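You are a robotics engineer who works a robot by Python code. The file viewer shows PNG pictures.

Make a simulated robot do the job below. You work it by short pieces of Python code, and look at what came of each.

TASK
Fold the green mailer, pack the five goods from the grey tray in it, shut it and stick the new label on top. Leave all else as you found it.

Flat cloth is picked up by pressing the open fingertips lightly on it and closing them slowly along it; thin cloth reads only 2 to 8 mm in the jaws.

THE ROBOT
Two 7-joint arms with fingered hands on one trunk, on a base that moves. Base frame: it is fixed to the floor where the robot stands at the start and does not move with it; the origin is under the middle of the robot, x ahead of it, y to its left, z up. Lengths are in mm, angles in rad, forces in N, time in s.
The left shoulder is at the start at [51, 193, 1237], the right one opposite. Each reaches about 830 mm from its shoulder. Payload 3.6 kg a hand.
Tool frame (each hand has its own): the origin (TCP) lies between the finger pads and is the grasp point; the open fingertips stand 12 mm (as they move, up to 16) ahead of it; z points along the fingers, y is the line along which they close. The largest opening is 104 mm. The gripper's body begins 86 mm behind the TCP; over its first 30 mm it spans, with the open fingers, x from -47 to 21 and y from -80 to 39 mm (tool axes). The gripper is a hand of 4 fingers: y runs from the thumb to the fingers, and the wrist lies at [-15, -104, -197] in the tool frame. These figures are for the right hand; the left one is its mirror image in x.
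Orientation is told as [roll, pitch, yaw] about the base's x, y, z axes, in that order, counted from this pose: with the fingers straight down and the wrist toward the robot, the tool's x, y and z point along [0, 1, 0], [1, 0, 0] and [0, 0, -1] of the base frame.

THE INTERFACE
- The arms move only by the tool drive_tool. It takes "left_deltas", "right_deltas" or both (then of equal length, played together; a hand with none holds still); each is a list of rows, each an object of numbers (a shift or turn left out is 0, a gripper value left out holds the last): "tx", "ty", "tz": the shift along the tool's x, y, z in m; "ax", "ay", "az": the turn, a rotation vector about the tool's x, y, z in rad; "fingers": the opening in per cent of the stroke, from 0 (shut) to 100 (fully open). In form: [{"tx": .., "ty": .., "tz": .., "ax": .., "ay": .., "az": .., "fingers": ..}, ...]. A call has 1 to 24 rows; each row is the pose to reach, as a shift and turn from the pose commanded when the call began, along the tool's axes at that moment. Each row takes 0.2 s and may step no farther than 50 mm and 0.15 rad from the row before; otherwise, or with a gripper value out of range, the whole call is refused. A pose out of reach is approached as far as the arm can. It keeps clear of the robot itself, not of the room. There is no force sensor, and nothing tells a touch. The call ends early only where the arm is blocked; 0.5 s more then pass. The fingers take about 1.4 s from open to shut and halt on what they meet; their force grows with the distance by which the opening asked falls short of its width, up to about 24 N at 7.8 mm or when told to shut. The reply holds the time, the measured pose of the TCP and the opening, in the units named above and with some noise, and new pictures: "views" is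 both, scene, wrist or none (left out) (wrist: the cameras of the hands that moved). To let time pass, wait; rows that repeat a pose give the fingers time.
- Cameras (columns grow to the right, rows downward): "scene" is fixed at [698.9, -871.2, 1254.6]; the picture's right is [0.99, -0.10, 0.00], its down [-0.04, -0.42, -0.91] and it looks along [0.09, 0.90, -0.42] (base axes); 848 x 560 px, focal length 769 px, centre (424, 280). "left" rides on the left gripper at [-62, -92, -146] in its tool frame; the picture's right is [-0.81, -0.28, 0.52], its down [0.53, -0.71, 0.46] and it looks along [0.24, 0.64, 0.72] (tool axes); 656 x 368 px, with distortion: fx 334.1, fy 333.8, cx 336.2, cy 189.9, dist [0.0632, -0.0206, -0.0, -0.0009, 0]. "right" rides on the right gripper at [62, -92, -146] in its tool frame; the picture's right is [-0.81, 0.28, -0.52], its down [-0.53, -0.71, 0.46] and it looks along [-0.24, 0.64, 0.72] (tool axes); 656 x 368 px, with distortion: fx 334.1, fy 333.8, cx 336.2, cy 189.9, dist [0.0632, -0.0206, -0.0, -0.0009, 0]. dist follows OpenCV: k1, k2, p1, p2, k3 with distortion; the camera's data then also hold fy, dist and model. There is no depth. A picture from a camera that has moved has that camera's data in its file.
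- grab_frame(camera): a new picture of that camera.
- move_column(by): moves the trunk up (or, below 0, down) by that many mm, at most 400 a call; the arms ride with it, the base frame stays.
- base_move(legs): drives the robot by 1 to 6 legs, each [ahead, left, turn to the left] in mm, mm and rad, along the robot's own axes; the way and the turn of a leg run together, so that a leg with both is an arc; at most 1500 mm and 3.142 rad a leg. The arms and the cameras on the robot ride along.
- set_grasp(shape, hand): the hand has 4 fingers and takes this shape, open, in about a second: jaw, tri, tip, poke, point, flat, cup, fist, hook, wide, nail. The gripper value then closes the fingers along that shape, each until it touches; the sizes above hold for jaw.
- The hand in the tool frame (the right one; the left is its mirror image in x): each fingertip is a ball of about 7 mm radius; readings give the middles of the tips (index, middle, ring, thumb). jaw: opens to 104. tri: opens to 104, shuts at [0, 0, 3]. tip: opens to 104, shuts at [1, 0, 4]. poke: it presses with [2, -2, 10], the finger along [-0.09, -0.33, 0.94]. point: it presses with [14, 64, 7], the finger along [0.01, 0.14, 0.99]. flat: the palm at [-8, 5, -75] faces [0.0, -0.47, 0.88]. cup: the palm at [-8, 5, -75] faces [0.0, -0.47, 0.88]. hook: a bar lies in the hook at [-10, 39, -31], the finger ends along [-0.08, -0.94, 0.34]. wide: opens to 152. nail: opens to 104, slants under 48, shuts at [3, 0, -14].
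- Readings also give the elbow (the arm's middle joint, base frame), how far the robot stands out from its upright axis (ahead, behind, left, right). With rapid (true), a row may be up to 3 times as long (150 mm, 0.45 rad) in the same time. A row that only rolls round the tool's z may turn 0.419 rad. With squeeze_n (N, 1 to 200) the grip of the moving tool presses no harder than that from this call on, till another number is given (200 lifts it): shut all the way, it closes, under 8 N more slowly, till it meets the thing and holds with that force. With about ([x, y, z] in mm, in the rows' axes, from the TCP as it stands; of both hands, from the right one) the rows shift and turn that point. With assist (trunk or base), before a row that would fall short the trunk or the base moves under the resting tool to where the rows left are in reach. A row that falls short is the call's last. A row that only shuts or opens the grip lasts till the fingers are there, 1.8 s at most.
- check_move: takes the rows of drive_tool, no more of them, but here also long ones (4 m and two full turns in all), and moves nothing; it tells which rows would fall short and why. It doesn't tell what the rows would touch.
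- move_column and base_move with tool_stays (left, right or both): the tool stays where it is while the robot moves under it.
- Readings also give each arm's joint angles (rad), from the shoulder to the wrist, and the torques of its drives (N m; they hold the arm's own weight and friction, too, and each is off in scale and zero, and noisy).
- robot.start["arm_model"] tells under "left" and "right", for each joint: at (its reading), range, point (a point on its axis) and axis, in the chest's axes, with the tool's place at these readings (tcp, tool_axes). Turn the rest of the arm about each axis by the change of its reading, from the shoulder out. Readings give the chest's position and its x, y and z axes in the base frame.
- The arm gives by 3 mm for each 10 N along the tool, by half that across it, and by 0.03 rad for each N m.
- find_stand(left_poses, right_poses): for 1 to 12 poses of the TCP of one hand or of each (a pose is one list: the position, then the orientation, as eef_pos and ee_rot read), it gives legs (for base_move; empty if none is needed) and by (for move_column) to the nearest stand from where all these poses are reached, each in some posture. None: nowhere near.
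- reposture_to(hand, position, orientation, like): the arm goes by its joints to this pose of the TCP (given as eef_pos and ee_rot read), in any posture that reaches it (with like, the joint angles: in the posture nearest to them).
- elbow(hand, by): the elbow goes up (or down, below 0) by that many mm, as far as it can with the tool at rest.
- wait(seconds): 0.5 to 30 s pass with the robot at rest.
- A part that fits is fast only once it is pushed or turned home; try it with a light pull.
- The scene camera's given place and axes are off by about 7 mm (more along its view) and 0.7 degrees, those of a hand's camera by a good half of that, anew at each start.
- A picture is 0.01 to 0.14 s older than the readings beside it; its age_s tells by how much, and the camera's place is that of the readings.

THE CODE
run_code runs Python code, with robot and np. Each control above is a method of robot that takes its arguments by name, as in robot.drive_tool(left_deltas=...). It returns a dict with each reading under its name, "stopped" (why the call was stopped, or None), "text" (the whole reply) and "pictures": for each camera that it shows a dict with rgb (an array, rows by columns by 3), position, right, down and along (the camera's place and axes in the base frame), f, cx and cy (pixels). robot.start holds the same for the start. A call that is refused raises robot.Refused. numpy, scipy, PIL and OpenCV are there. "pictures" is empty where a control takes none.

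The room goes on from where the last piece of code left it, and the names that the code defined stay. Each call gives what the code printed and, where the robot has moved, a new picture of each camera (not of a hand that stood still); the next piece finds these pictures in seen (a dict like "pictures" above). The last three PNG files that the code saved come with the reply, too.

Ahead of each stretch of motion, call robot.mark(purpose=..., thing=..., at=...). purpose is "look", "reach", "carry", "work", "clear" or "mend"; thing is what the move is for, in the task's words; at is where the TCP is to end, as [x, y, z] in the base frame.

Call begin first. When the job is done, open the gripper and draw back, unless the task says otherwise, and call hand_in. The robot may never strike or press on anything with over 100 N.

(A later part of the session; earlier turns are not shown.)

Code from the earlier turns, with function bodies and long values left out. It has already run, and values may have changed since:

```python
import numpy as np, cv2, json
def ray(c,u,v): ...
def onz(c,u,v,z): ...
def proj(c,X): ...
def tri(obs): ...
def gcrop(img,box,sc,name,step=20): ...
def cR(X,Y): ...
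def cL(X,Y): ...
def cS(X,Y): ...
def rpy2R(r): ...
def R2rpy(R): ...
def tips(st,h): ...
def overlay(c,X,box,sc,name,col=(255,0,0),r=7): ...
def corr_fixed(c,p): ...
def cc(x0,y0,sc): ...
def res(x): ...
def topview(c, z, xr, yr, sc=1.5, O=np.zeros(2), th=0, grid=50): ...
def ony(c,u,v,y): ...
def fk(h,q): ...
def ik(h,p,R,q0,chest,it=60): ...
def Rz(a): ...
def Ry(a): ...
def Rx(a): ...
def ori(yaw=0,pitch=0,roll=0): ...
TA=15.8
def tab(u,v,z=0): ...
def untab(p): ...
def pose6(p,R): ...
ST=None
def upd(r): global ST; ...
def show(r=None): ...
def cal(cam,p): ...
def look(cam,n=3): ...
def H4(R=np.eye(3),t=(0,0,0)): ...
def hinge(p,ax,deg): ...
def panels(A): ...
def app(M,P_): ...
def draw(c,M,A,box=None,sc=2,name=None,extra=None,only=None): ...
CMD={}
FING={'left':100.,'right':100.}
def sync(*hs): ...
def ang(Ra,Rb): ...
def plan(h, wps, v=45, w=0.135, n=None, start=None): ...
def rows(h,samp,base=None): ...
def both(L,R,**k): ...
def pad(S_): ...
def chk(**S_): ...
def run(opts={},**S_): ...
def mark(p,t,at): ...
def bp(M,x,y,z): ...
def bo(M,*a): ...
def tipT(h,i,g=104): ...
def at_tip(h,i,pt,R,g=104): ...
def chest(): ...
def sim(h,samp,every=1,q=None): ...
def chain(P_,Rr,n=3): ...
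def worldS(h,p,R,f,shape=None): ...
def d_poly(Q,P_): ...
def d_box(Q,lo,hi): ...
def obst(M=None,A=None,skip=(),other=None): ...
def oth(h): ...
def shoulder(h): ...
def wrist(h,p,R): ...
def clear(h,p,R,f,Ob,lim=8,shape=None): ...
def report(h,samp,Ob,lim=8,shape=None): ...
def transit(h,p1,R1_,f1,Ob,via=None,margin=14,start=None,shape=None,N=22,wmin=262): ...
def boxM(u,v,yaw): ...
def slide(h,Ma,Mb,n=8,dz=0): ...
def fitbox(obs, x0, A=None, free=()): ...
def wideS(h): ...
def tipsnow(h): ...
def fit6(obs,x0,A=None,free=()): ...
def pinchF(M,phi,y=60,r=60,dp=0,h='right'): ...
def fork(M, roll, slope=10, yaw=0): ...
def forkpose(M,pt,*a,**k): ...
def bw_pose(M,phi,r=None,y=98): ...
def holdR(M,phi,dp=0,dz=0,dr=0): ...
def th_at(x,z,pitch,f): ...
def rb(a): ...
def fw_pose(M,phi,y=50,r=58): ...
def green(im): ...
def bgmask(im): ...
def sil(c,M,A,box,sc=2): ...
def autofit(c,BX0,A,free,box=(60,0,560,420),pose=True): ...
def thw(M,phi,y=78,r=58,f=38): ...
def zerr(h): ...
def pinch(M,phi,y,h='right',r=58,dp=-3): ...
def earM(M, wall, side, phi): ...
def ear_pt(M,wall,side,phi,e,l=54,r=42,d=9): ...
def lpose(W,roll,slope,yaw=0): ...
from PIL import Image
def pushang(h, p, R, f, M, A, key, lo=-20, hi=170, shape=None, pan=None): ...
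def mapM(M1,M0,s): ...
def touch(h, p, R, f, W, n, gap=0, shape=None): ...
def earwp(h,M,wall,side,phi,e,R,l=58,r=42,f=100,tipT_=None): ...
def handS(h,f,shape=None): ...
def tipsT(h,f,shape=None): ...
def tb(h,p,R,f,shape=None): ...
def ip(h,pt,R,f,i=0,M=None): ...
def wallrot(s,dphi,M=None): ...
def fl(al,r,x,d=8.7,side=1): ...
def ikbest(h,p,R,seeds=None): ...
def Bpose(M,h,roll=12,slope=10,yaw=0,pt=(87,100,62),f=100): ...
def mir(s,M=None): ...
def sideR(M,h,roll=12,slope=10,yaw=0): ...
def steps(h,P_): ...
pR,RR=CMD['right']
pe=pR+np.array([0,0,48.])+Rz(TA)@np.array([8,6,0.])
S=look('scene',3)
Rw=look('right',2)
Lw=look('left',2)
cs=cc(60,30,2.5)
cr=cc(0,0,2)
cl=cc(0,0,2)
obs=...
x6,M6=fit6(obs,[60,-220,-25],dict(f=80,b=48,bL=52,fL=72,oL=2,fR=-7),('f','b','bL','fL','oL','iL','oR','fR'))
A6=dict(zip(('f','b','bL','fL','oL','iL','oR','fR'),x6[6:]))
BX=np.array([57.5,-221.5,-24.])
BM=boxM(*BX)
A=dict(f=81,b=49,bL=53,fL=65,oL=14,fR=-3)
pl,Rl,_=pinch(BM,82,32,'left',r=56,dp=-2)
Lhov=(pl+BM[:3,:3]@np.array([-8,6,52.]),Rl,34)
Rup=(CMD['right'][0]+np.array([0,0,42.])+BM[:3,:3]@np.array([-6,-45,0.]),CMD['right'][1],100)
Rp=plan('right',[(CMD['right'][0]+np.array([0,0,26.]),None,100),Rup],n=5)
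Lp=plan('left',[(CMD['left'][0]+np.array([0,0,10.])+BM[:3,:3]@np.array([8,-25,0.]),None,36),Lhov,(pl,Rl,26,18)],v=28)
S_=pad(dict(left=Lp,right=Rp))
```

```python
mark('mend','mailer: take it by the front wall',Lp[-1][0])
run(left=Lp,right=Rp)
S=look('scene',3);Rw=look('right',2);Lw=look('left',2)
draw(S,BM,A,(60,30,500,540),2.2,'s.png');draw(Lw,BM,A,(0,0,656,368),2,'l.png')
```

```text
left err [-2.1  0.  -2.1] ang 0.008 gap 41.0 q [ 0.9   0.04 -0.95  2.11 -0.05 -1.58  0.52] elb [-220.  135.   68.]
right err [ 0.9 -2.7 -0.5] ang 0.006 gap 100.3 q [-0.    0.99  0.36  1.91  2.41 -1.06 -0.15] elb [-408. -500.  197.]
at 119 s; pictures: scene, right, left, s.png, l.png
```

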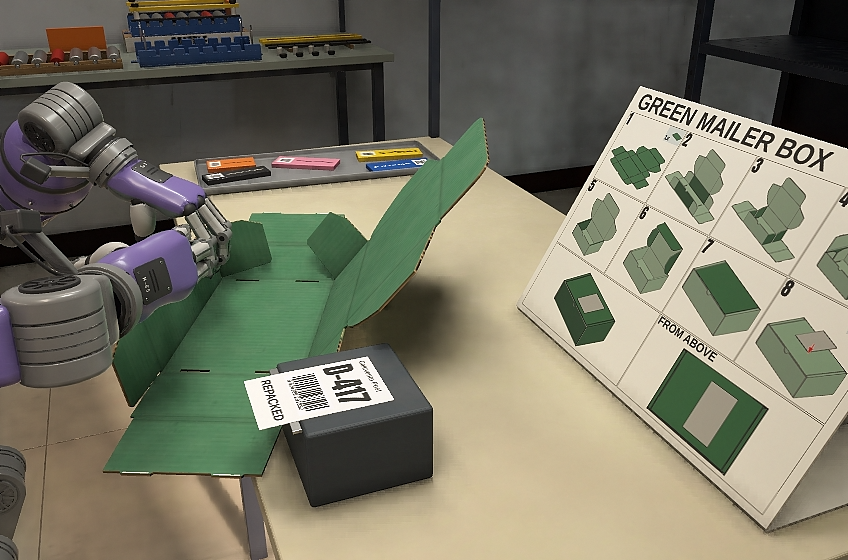

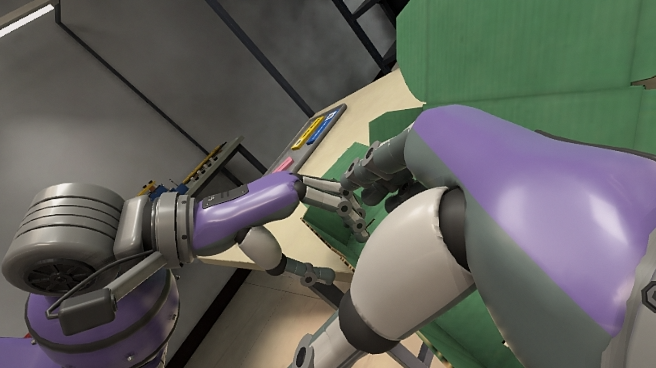

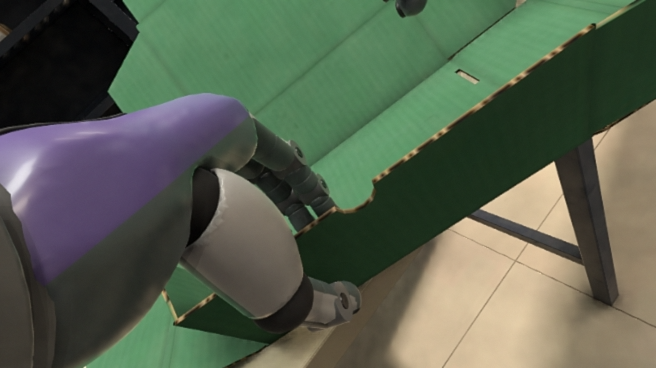

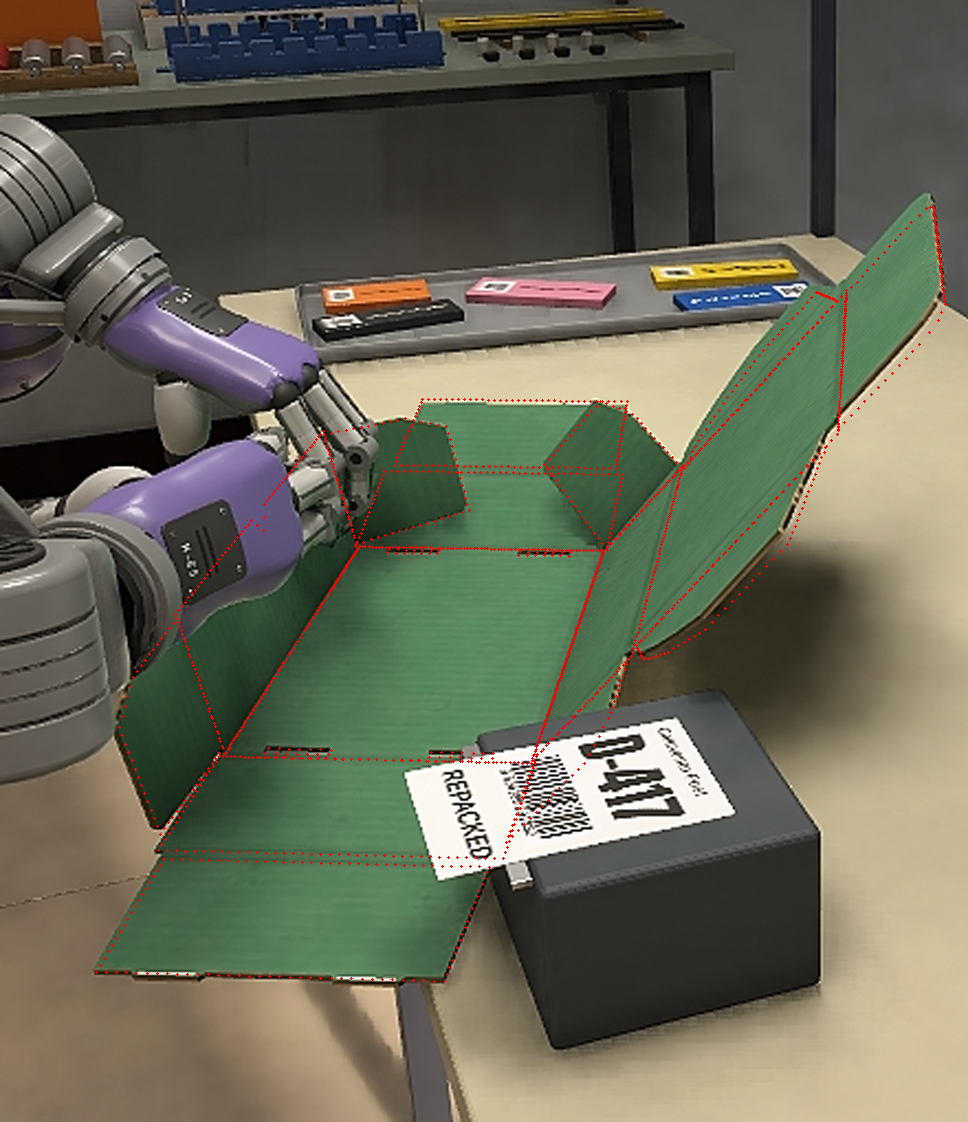

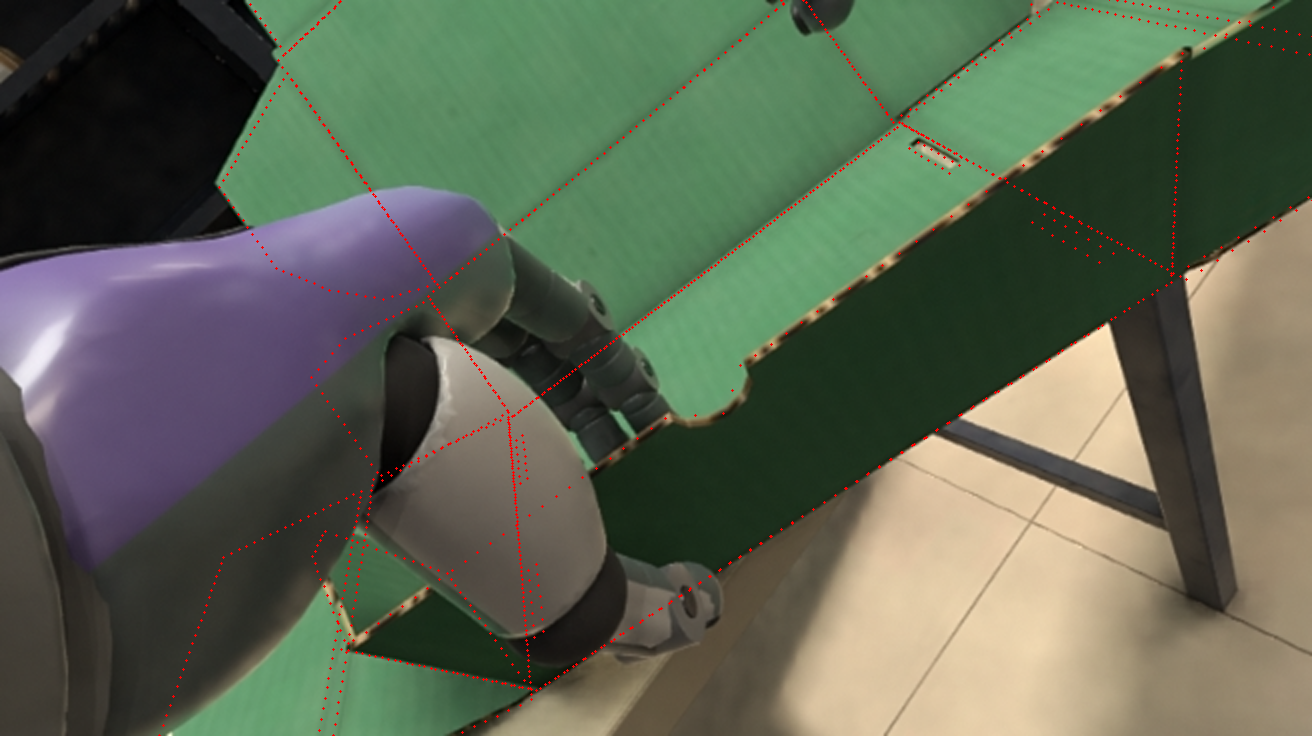

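```python
BXt=np.array([98,-70,-15.]);BMt=boxM(*BXt);BMm=boxM(62,-140,-23)
s0=(pl+Rz(TA)@np.array([1.5,0,1.5]),Rl,0)
s1=mapM(BMm,BM,s0);s2=mapM(BMt,BM,wallrot(s0,3))
Lc_=plan('left',[s1,s2],start=s0,v=26)
Rs_=sideR(BMt,'right',-3,15,-8)
Rhov=ip('right',(-128,-185,125),Rs_,100,M=BMt)
Rp=plan('right',[Rhov],n=len(Lc_))
for i,(l,r_) in enumerate(zip(Lc_,Rp)):
    M=H4(l[1],l[0])@np.linalg.inv(H4(s0[1],s0[0]))@BM
    print(i,clear('left',*l,obst(other=worldS('right',*r_)),30),'|',clear('right',*r_,obst(M,A),35))
print(steps('right',Rp))
run(left=[s0])
print(ST['left_fingertips'])
mark('mend','mailer: slide it back onto the table',s2[0])
run(left=Lc_,right=Rp)
S=look('scene',3);Rw=look('right',2);Lw=look('left',2)
A=dict(f=85,b=49,bL=53,fL=65,oL=10,fR=-3)
draw(S,BMt,A,(100,30,540,440),2.7,'s.png');draw(Lw,BMt,A,(0,0,656,368),2,'l.png');draw(Rw,BMt,A,(0,0,656,368),2,'r.png')
```

```text
0 W287  | W391 
1 W272  | W367 
2 W259  | W345 
3 W256  | W323 fR:f2_9 25
4 W259  | W302 fR:f2_9 21
5 W263  | W284 
(np.float64(15.8), np.float64(0.061))
left err [-3.   0.5 -1.2] ang 0.009 gap 30.2 q [ 0.9   0.03 -0.94  2.1  -0.05 -1.58  0.52] elb [-221.  136.   68.]
[[-5.7, 18.2, 3.9], [11.1, 20.3, 4.1], [28.1, 19.8, 0.2], [0.6, -23.1, 1.9]]
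left err [-2.  -0.4 -0.6] ang 0.006 gap 2.1 q [ 0.9   0.36 -0.71  2.26  0.19 -1.6   0.56] elb [-217.  241.   82.]
right err [-0.9 -1.7  0.1] ang 0.005 gap 100.3 q [-0.48  0.64  0.47  2.39  2.12 -0.61 -0.1 ] elb [-541. -432.  199.]
at 121 s; pictures: scene, right, left, s.png, l.png, r.png
```

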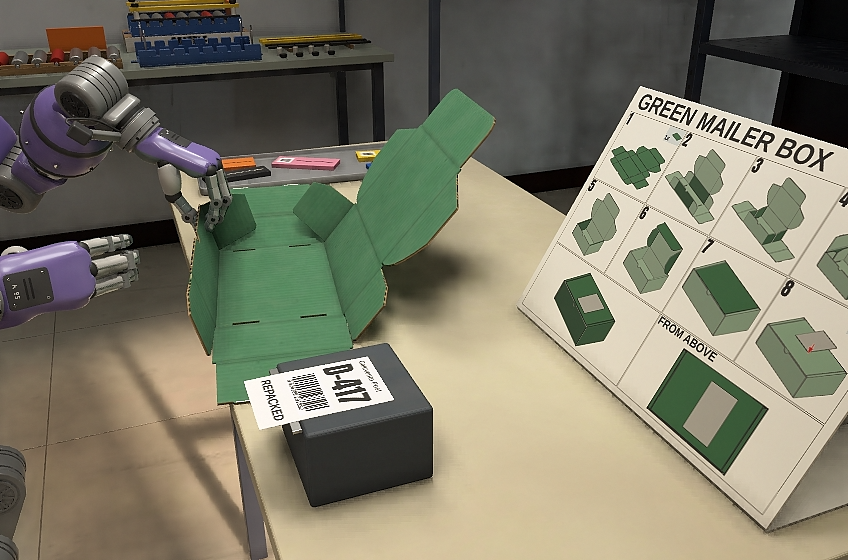

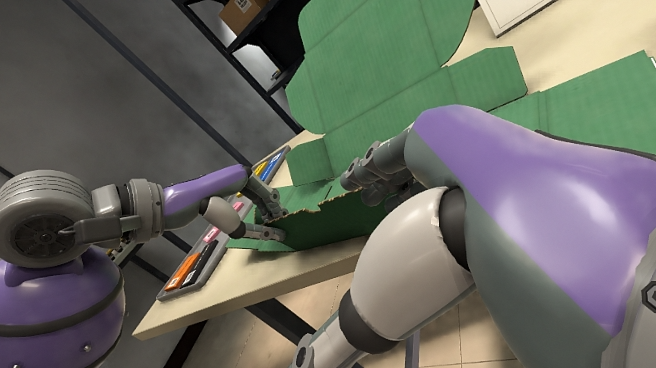

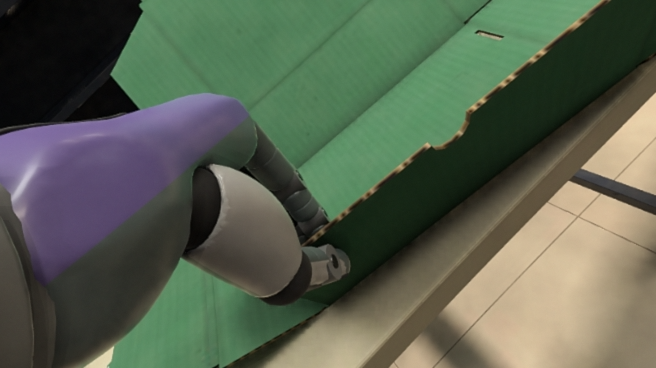

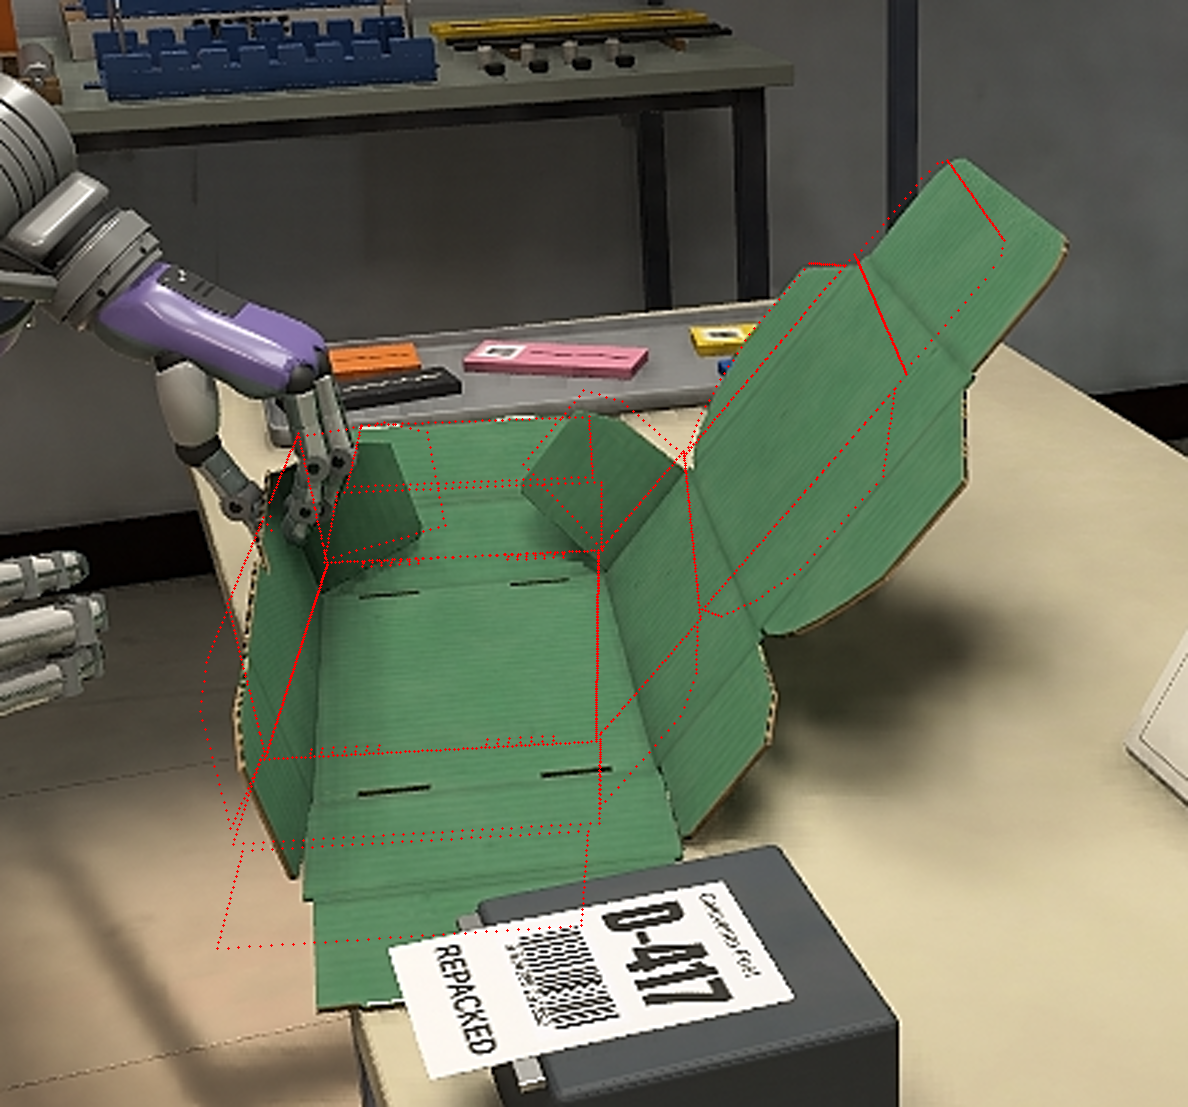

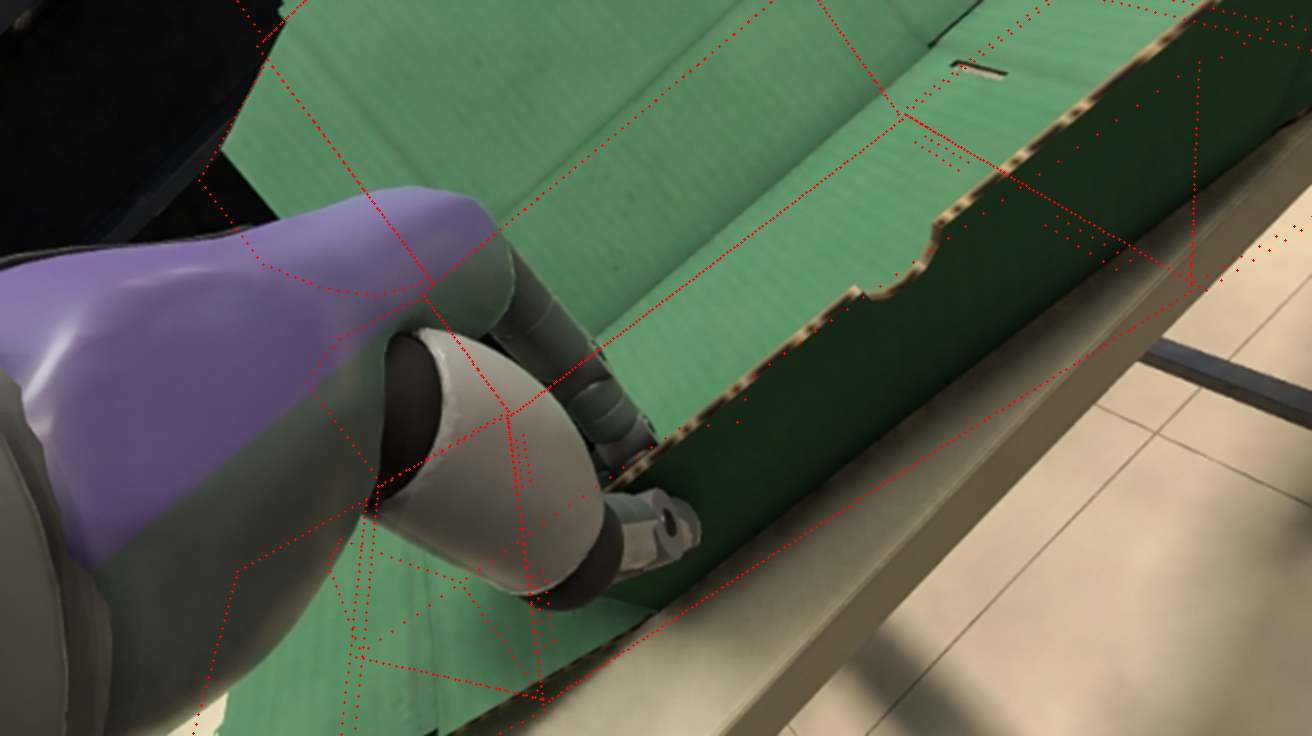

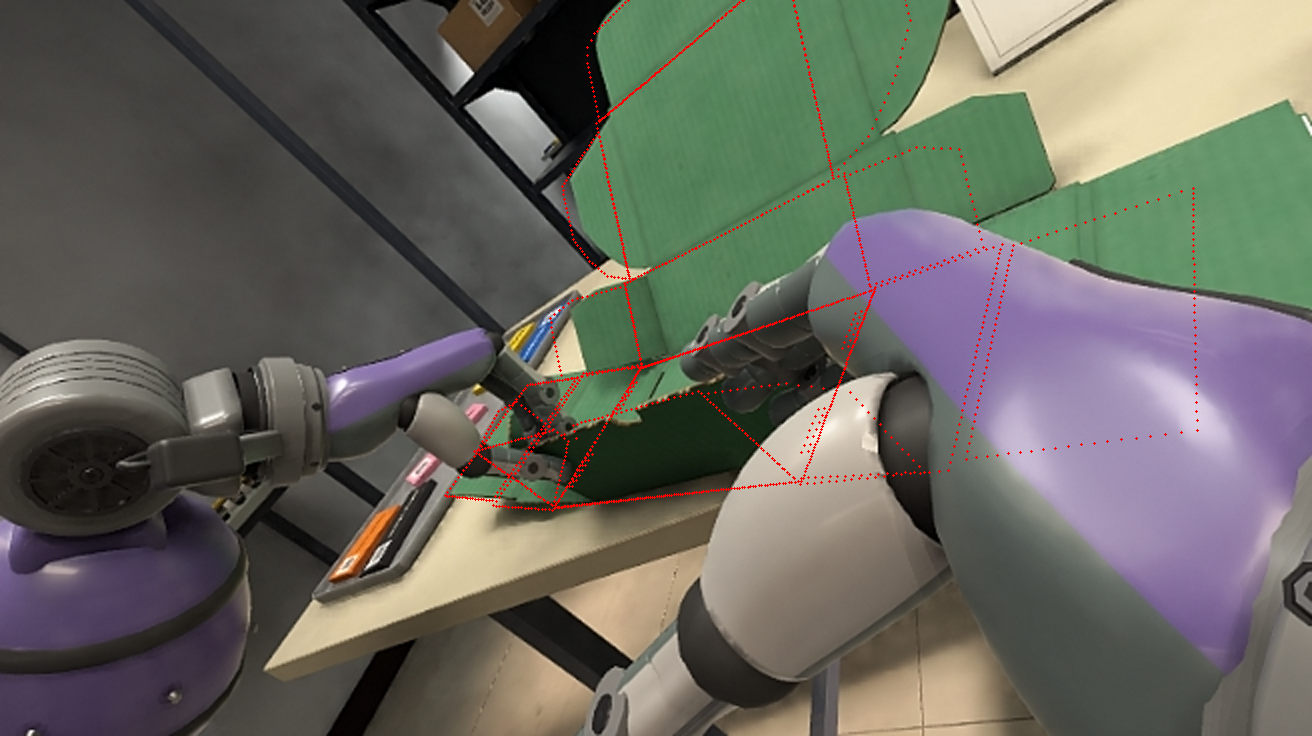

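```python
cs=cc(100,30,2.7);cr=cc(0,0,2);cl=cc(0,0,2)
obs=[(S,cs(423,537),'fL',1),(S,cs(392,445),'fL',2),(S,cs(521,488),'bL',1),(S,cs(577,411),'bL',2),(S,cs(686,470),'bL',4),(S,cs(316,1008),'iR',3),(S,cs(304,899),'oR',3),(S,cs(682,859),'oR',2),(S,cs(606,570),'base',2),(S,cs(294,878),'fR',1),(S,cs(240,765),'fR',2),(S,cs(688,838),'bR',1),(S,cs(771,742),'bR',2),(S,cs(804,268),'dL',4),(S,cs(965,485),'dR',4),(S,cs(592,418),'iL',2),
(Lw,cl(856,290),'f',3),(Lw,cl(937,220),'f',5),(Lw,cl(660,609),'base',3),(Lw,cl(222,150),'dL',4),
(Rw,cr(1024,93),'bR',2),(Rw,cr(1054,185),'bR',1),(Rw,cr(1288,100),'iR',2),(Rw,cr(1080,182),'oR',2),(Rw,cr(592,500),'base',3),(Rw,cr(568,180),'dL',4)]
fr=('f','b','bL','fL','oL','oR','fR','lid')
x6,M6=fit6(obs,[110,-110,-8],dict(f=80,b=48,bL=52,fL=65,oL=12,fR=-3),fr)
A6=dict(zip(fr,x6[6:]))
x=fitbox(obs,[110,-110,-8],A6,fr)
print(app(np.linalg.inv(M6),tips(ST,'right')).round(),app(np.linalg.inv(M6),tips(ST,'left')).round(),ST['left_fingertips'])
```

```text
[ 103.4 -115.9   -9.3    0.7    0.6   -0.2   75.6   50.4   56.5   53.5
   14.8   -0.5   -5.2    1. ] res [ 0.9 -1.5 -0.4 -1.5 -0.9  0.6  0.9 -0.1  1.8  0.6  1.2  0.7  0.8 -0.9
  1.5 -0.4  0.4  1.9 -0.1  1.6  0.6  0.6 -1.9  1.3 -2.   0.  -0.3  0.5
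 -1.1 -0.9 -7.9  0.3 -0.  -1.1 -1.1  1.7 -2.8  1.5  0.7  0.8  0.4 -2.4
  1.8 -0.3  1.6 -0.4 -0.8 -0.7  1.3 -1.7  1.2 -1.5]
[ 1.036e+02 -1.158e+02 -9.300e+00  7.690e+01  5.010e+01  5.620e+01
  5.190e+01  1.440e+01  1.000e-01 -5.400e+00  5.000e-01] res [ 0.6 -0.7 -0.4 -0.7 -0.8  0.5  0.9 -0.3  1.7  0.2  1.3  1.2  1.   0.1
  1.6 -0.6  0.5  1.6 -0.   3.1  1.3  2.  -1.8  1.7 -2.2  0.3 -0.1  0.2
 -1.  -0.3 -7.9  0.4 -0.2 -0.6 -1.7  2.7 -2.1  1.9  0.5 -0.   0.6 -2.1
  2.   0.1  1.3 -1.1 -0.9 -0.9  1.8 -1.4  1.2 -1.9]
[[-161. -129.  123.]
 [-159. -133.  106.]
 [-157. -141.   91.]
 [-278. -139.  109.]] [[ -86.   82.   54.]
 [ -86.   94.   53.]
 [ -86.  111.   56.]
 [-100.   84.   52.]] [[-1.3, 5.4, 2.2], [10.9, 3.3, 3.1], [27.4, 0.6, -1.0], [-1.4, -8.9, 2.0]]
at 121 s; pictures: none, as the robot has not moved
```

```python
BX=np.array([103.5,-116,-9.3]);BM=boxM(*BX);Mi=np.linalg.inv(BM)
A=dict(f=78,b=50,bL=56,fL=60,oL=14,fR=-5)
p0,R0_=CMD['left']
pl,Rl,_=pinch(BM,79,-4,'left',r=55.5,dp=6)
Lp=[(p0,R0_,20)]+plan('left',[(pl,Rl,20)],start=(p0,R0_,20),v=24)
Ob=obst(BM,A,other=oth('right'))
for l in Lp: print(tb('left',*l),clear('left',*l,Ob,25))
BXt=np.array([96,-72,-14.]);BMt=boxM(*BXt)
s2=mapM(BMt,BM,(pl,Rl,0));print(clear('left',*s2,obst(other=oth('right')),35),clear('right',*CMD['right'],100,obst(BMt,A),35))
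chk(left=Lp+[s2])
```

```text
[[-67, 75, 56], [-64, 92, 56], [-61, 108, 60], [-111, 89, 52]] W262 f:f0_9 12, fL:f2_9 14
[[-67, 53, 55], [-64, 70, 55], [-61, 86, 59], [-111, 66, 51]] W271 f:f0_9 12
[[-66, 32, 54], [-64, 49, 54], [-61, 65, 58], [-110, 43, 51]] W281 f:f0_9 13
[[-65, 10, 53], [-64, 27, 53], [-62, 43, 57], [-110, 20, 50]] W294 f:f0_9 13
[[-65, -12, 53], [-63, 5, 52], [-62, 22, 57], [-109, -2, 50]] W309 f:th_6 13
W270  W283 
6 rows: every row is in reach
left fingertips at the last pose, as now bent (base frame): [[494.0, 106.0, 852.0], [493.0, 119.0, 851.0], [491.0, 135.0, 855.0], [481.0, 107.0, 851.0]]
at 121 s; pictures: scene
```

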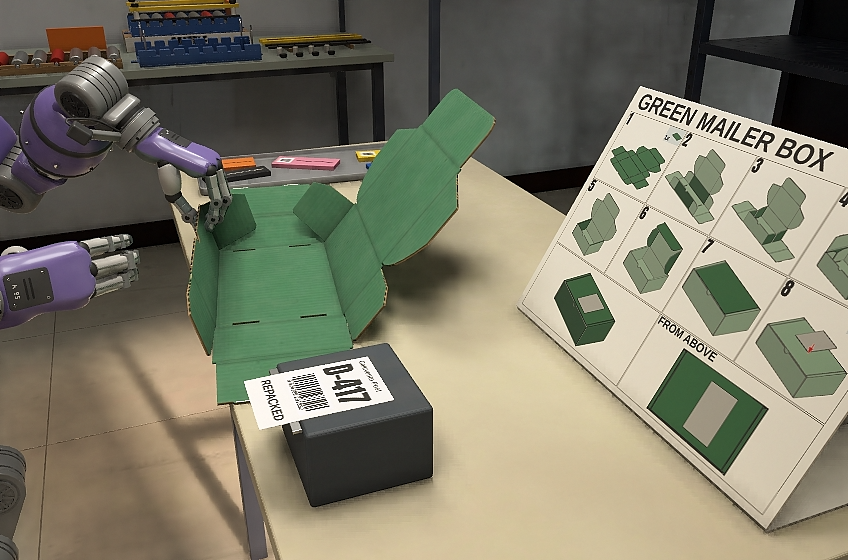

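```python
def grip(h,f,**k):
    r=upd(robot.drive_tool(**{h+'_deltas':[dict(fingers=float(f))]},**k));FING[h]=f;print(h,'gap',r[h+'_finger_gap'],r['stopped'] or '');return r
mark('mend','mailer: grip the front wall at its middle',pl)
grip('left',20)
run(left=Lp[1:])
grip('left',0)
s2=mapM(BMt,BM,wallrot((pl,Rl,0),4))
mark('carry','mailer',s2[0])
run(left=plan('left',[s2],v=18))
S=look('scene',3);Rw=look('right',2);Lw=look('left',2)
A=dict(f=85,b=50,bL=56,fL=62,oL=12,fR=-5)
draw(S,BMt,A,(100,30,540,440),2.7,'s.png');draw(Lw,BMt,A,(0,0,656,368),2,'l.png');draw(Rw,BMt,A,(0,0,656,368),2,'r.png')
```

```text
left gap 29.5 
left err [-0.9 -1.3 -0.7] ang 0.004 gap 29.7 q [ 1.02  0.11 -0.94  2.1  -0.02 -1.76  0.76] elb [-188.  164.   85.]
left gap 0.5 
left err [-0.8 -0.2 -2.1] ang 0.011 gap 0.4 q [ 1.04  0.29 -0.87  2.19  0.22 -1.73  0.71] elb [-186.  218.   95.]
at 127 s; pictures: scene, left, s.png, l.png, r.png
```

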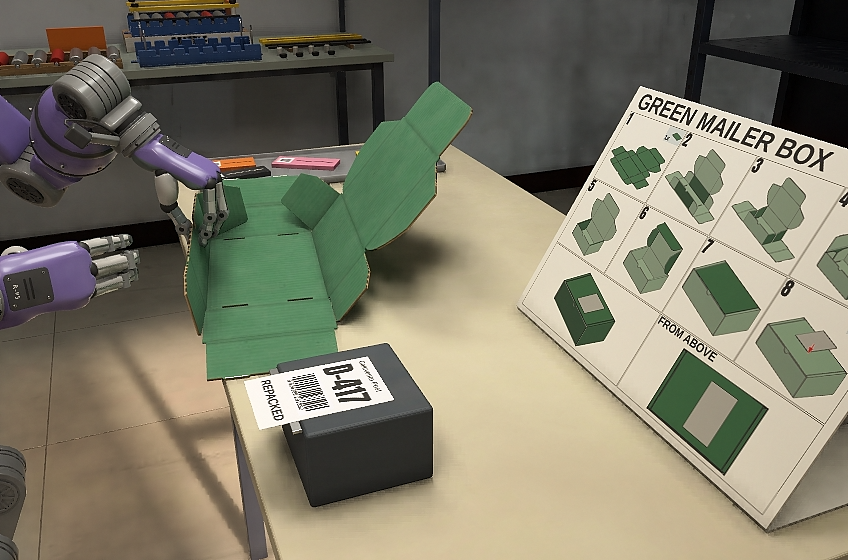

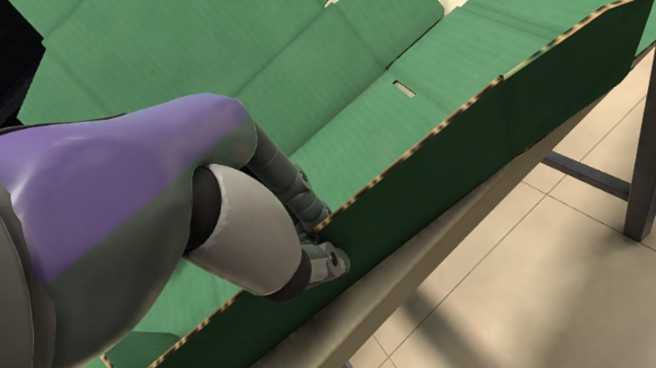

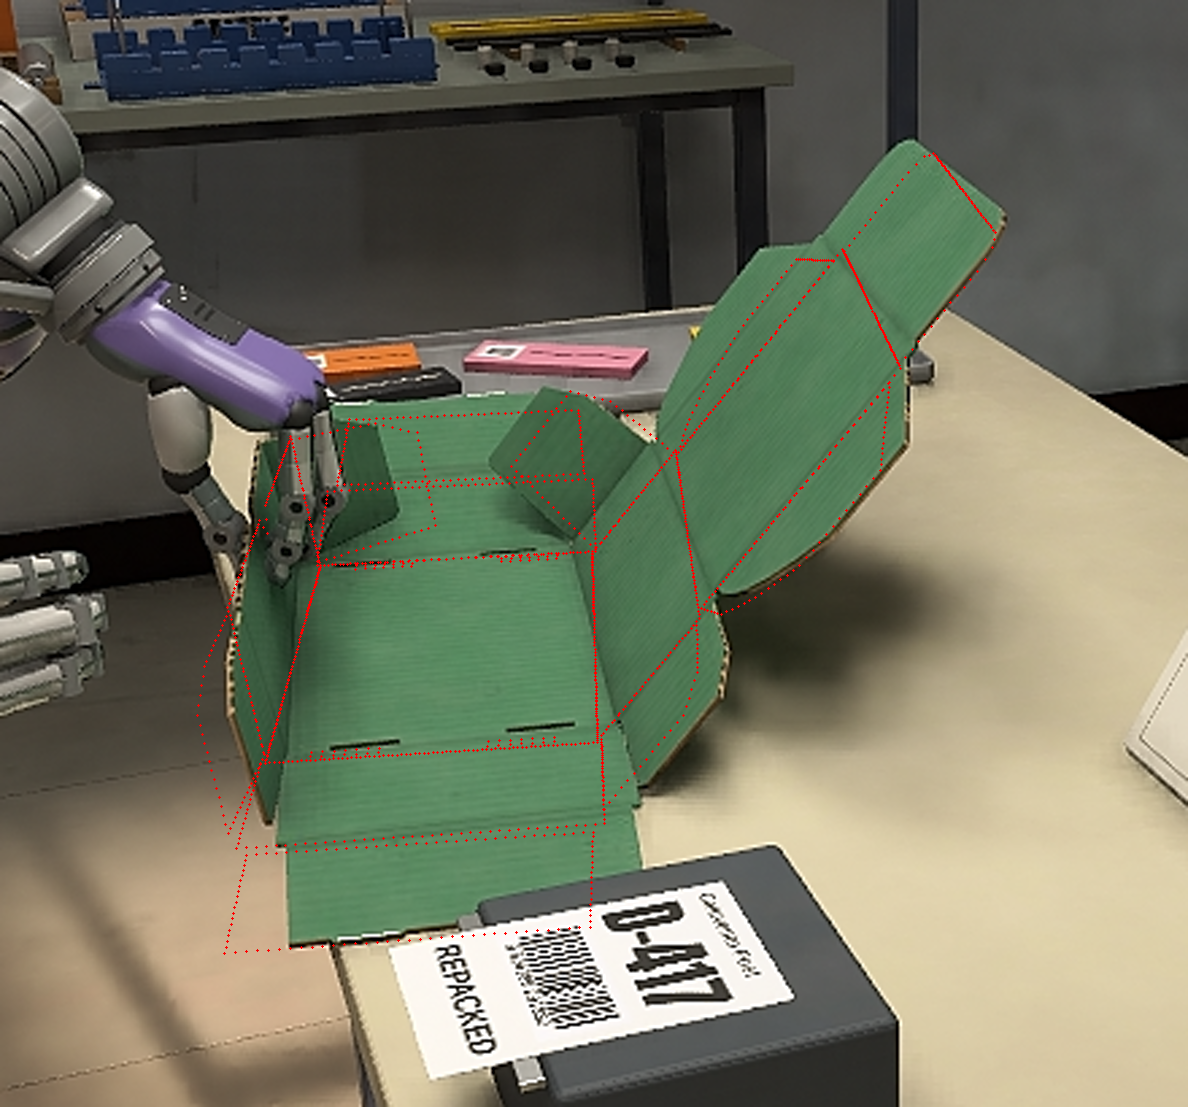

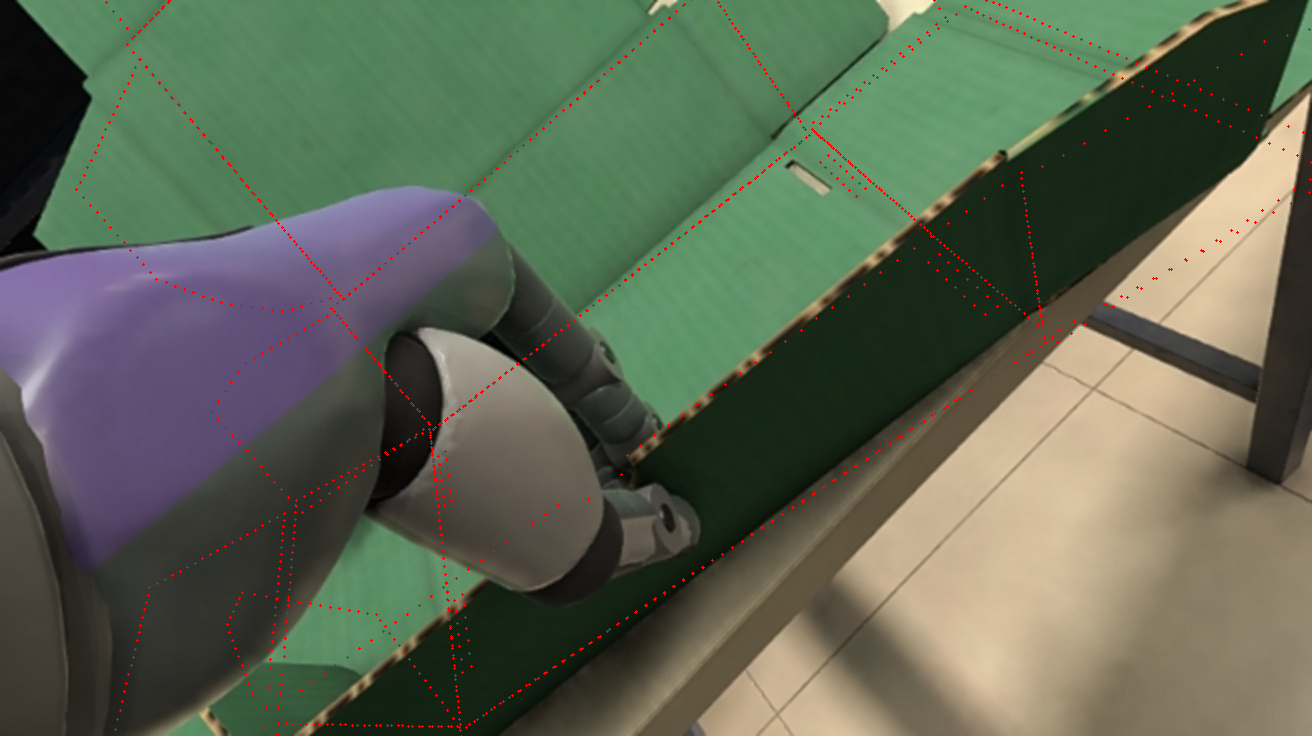

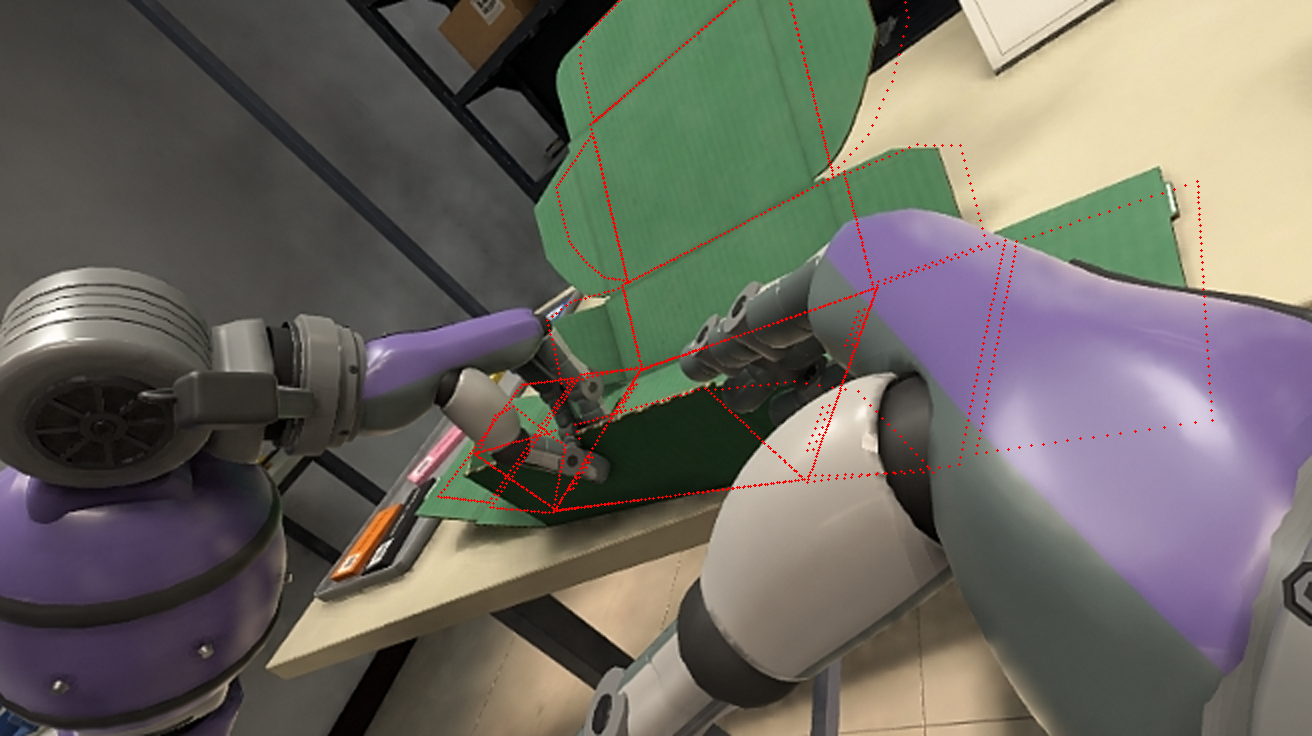

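```python
obs=[(S,cs(398,513),'fL',1),(S,cs(377,428),'fL',2),(S,cs(490,462),'bL',1),(S,cs(544,388),'bL',2),(S,cs(655,444),'bL',4),(S,cs(290,945),'iR',3),(S,cs(277,845),'oR',3),(S,cs(639,805),'oR',2),(S,cs(574,540),'base',2),(S,cs(268,823),'fR',1),(S,cs(230,712),'fR',2),(S,cs(646,787),'bR',1),(S,cs(724,695),'bR',2),(S,cs(760,250),'dL',4),(S,cs(908,443),'dR',4),
(Lw,cl(1002,153),'fR',4),(Lw,cl(203,712),'fL',2),(Lw,cl(888,30),'bR',1),(Lw,cl(772,140),'base',1),(Lw,cl(1253,150),'fR',1),
(Rw,cr(938,148),'bR',2),(Rw,cr(1160,168),'iR',2),(Rw,cr(550,524),'base',3),(Rw,cr(535,206),'dL',4),(Rw,cr(416,516),'iL',3),(Rw,cr(467,473),'fL',4)]
x6,M6=fit6(obs,[96,-60,-7],dict(f=82,b=50,bL=56,fL=60,oL=14,fR=-5),fr)
x=fitbox(obs,[96,-60,-7],dict(zip(fr,x6[6:])),fr)
print(app(np.linalg.inv(M6),tips(ST,'left')).round(),ST['left_fingertips'],ST['left_joint torques'])
```

```text
[ 96.7 -66.   -8.5   0.1   0.1  -0.7  82.7  47.7  57.   46.4  15.9  -1.4
  -4.8   4. ] res [-3.6  2.  -4.2 -0.5 -1.4  0.3  1.4  0.  -0.2  1.9  1.4  1.1  1.3 -0.3
  2.  -0.2 -1.4  2.7  0.6  1.4  1.8 -0.8 -1.7 -0.  -0.3 -0.8 -0.   1.3
 -0.5 -0.3 -1.3  1.2 -3.9 -3.8  2.8 -2.7  3.  -0.2 -0.2  2.5 -1.5 -2.4
  0.  -1.2 -0.3  0.4 -0.2  2.8 -0.1  0.1  0.2 -0. ]
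[ 96.5 -66.2  -8.4  83.9  48.6  53.3  45.7  14.7  -0.   -4.7   2.5] res [-4.2  1.4 -4.2 -1.  -1.  -0.2  1.3 -0.7 -1.1  0.6  1.9  1.2  1.7  0.6
  2.3  0.2 -1.7  1.7  1.2  3.4  3.4  1.5 -1.4  1.6 -0.6  0.6 -0.4 -0.1
 -0.3  1.7 -0.7  0.4 -4.9 -4.6  3.3 -0.7  3.5  0.8 -0.6  5.  -0.5 -1.3
 -0.1 -1.9 -0.9  0.1 -1.   1.5 -0.4  0.5  0.3 -1.4]
[[-78.  -9.  49.]
 [-78.   6.  50.]
 [-77.  23.  53.]
 [-90.  -3.  51.]] [[-4.7, 6.1, 4.2], [9.5, 3.5, 3.1], [26.9, 1.7, -0.3], [-1.4, -6.5, 1.8]] [9.07, -0.87, 3.52, 3.04, -0.34, 0.29, 0.03]
at 127 s; pictures: none, as the robot has not moved
```

```python
BX=np.array([96.6,-66,-8.5]);BM=boxM(*BX);Mi=np.linalg.inv(BM)
Lpress=wallrot((CMD['left'][0]+[0,0,-2.5],CMD['left'][1],0),3)
oL_=worldS('left',*Lpress)
A=dict(f=86,b=49,bL=55,fL=58,oL=14,fR=-5)
TM_=tipsT('right',100)[1]
Rf=[]
for e in (-26,-8,12,32,52,72,92,112,132):
    R=sideR(BM,'right',-4,18,np.interp(e,[-26,0,130],[0,5,-8]))
    w,lab=earwp('right',BM,'f',-1,86,e,R,l=60,tipT_=TM_);Rf.append(w)
    print(e,lab,tb('right',*w[:3]),clear('right',*w[:3],obst(BM,A,skip=('fR',),other=oL_),15))
Rb=[]
for e,ph in ((-16,49),(5,50),(25,53),(45,54),(65,54),(85,52),(105,49),(120,47),(132,45)):
    R=sideR(BM,'right',36,np.interp(e,[0,130],[14,22]),np.interp(e,[0,130],[-10,10]))
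    w,lab=earwp('right',BM,'b',-1,ph,e,R,l=54,r=47,tipT_=TM_);Rb.append(w)
    print(e,lab,tb('right',*w[:3]),clear('right',*w[:3],obst(BM,{**A,'fR':65,'b':ph},skip=('bR',),other=oL_),15))
```

```text
-26 f1_6 [[-126, -157, 55], [-124, -162, 39], [-122, -171, 24], [-244, -163, 42]] W320 
-8 f1_7 [[-101, -170, 57], [-100, -175, 40], [-99, -184, 26], [-220, -169, 44]] W322 
12 f0_9 [[-76, -173, 58], [-75, -178, 42], [-74, -187, 27], [-195, -171, 45]] W330 
32 f0_9 [[-57, -169, 60], [-56, -174, 44], [-54, -183, 29], [-176, -171, 47]] W343 
52 f0_9 [[-41, -159, 61], [-39, -164, 45], [-37, -173, 30], [-159, -165, 48]] W353 
72 f0_9 [[-28, -143, 62], [-26, -147, 46], [-24, -156, 31], [-146, -153, 49]] W360 
92 f0_9 [[-21, -123, 62], [-19, -128, 46], [-16, -137, 31], [-138, -138, 49]] W364 
112 f0_9 [[-21, -102, 62], [-19, -107, 46], [-16, -115, 31], [-138, -121, 49]] W363 
132 f0_9 [[-29, -82, 62], [-26, -86, 46], [-24, -95, 31], [-145, -104, 49]] W359 
-16 f2_7 [[136, -162, 32], [127, -166, 18], [119, -175, 5], [35, -165, 95]] W486 table:f2_9 -0
5 f0_9 [[120, -168, 46], [111, -172, 32], [102, -181, 20], [19, -169, 109]] W465 table:f2_9 14
25 f0_9 [[103, -167, 59], [94, -171, 46], [85, -179, 33], [2, -161, 122]] W430 
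45 f0_9 [[88, -159, 69], [79, -163, 56], [70, -172, 44], [-12, -147, 132]] W395 
65 f0_9 [[78, -147, 77], [68, -151, 64], [58, -159, 52], [-22, -128, 140]] W363 
85 f0_9 [[73, -130, 83], [63, -134, 70], [53, -142, 58], [-25, -105, 145]] W338 
105 f0_9 [[75, -111, 85], [65, -114, 72], [55, -122, 60], [-22, -79, 146]] W323 
120 f0_9 [[80, -96, 83], [70, -99, 70], [59, -106, 58], [-15, -59, 144]] W318 
132 f0_9 [[87, -85, 79], [77, -88, 66], [66, -95, 54], [-7, -45, 140]] W320
at 127 s; pictures: none, as the robot has not moved
```

```python
Ra=plan('right',[(*Rf[0][:3],28)])
Ob=obst(BM,A,other=oL_)
for w in Ra: print(tb('right',*w),clear('right',*w,Ob,20))
Rp=plan('right',[(*w[:3],19) for w in Rf[1:]],start=Rf[0][:3])
print(steps('right',Ra+Rp))
mark('reach','mailer: front-right ear',Ra[-1][0])
Lp=plan('left',[(CMD['left'][0]+[0,0,-2.5],None,0),Lpress],n=len(Ra))
run(left=Lp,right=Ra);print(zerr('left'),ST['left_joint torques'])
mark('work','mailer: fold the front-right ear in',Rp[-1][0])
run(right=Rp)
S=look('scene',3);Rw=look('right',2);Lw=look('left',2)
A['fR']=131
draw(S,BM,A,(100,30,540,440),2.7,'s.png');draw(Lw,BM,A,(0,0,656,368),2,'l.png')
```

```text
[[-139, -168, 102], [-138, -172, 85], [-136, -181, 70], [-258, -175, 90]] W294 
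[[-132, -163, 78], [-131, -167, 62], [-129, -176, 47], [-251, -169, 66]] W306 
[[-126, -157, 55], [-124, -162, 39], [-122, -171, 24], [-244, -163, 42]] W320 
(np.float64(25.1), np.float64(0.043))
left err [-0.9  0.1  1.9] ang 0.009 gap 0.4 q [ 1.06  0.27 -0.84  2.15  0.27 -1.76  0.7 ] elb [-178.  211.   96.]
right err [ 0.4 -1.   0.4] ang 0.003 gap 100.3 q [-0.3   0.62  0.22  2.22  2.02 -0.55 -0.22] elb [-516. -421.  161.]
1.915999332309525 [8.98, -1.04, 2.96, 2.13, 0.11, 0.06, -0.01]
right err [ 0.7 -1.9 -1.3] ang 0.003 gap 101.4 q [ 0.3   0.79 -0.22  2.    1.86 -0.48  0.09] elb [-374. -453.  125.]
at 130 s; pictures: scene, right, left, s.png, l.png
```

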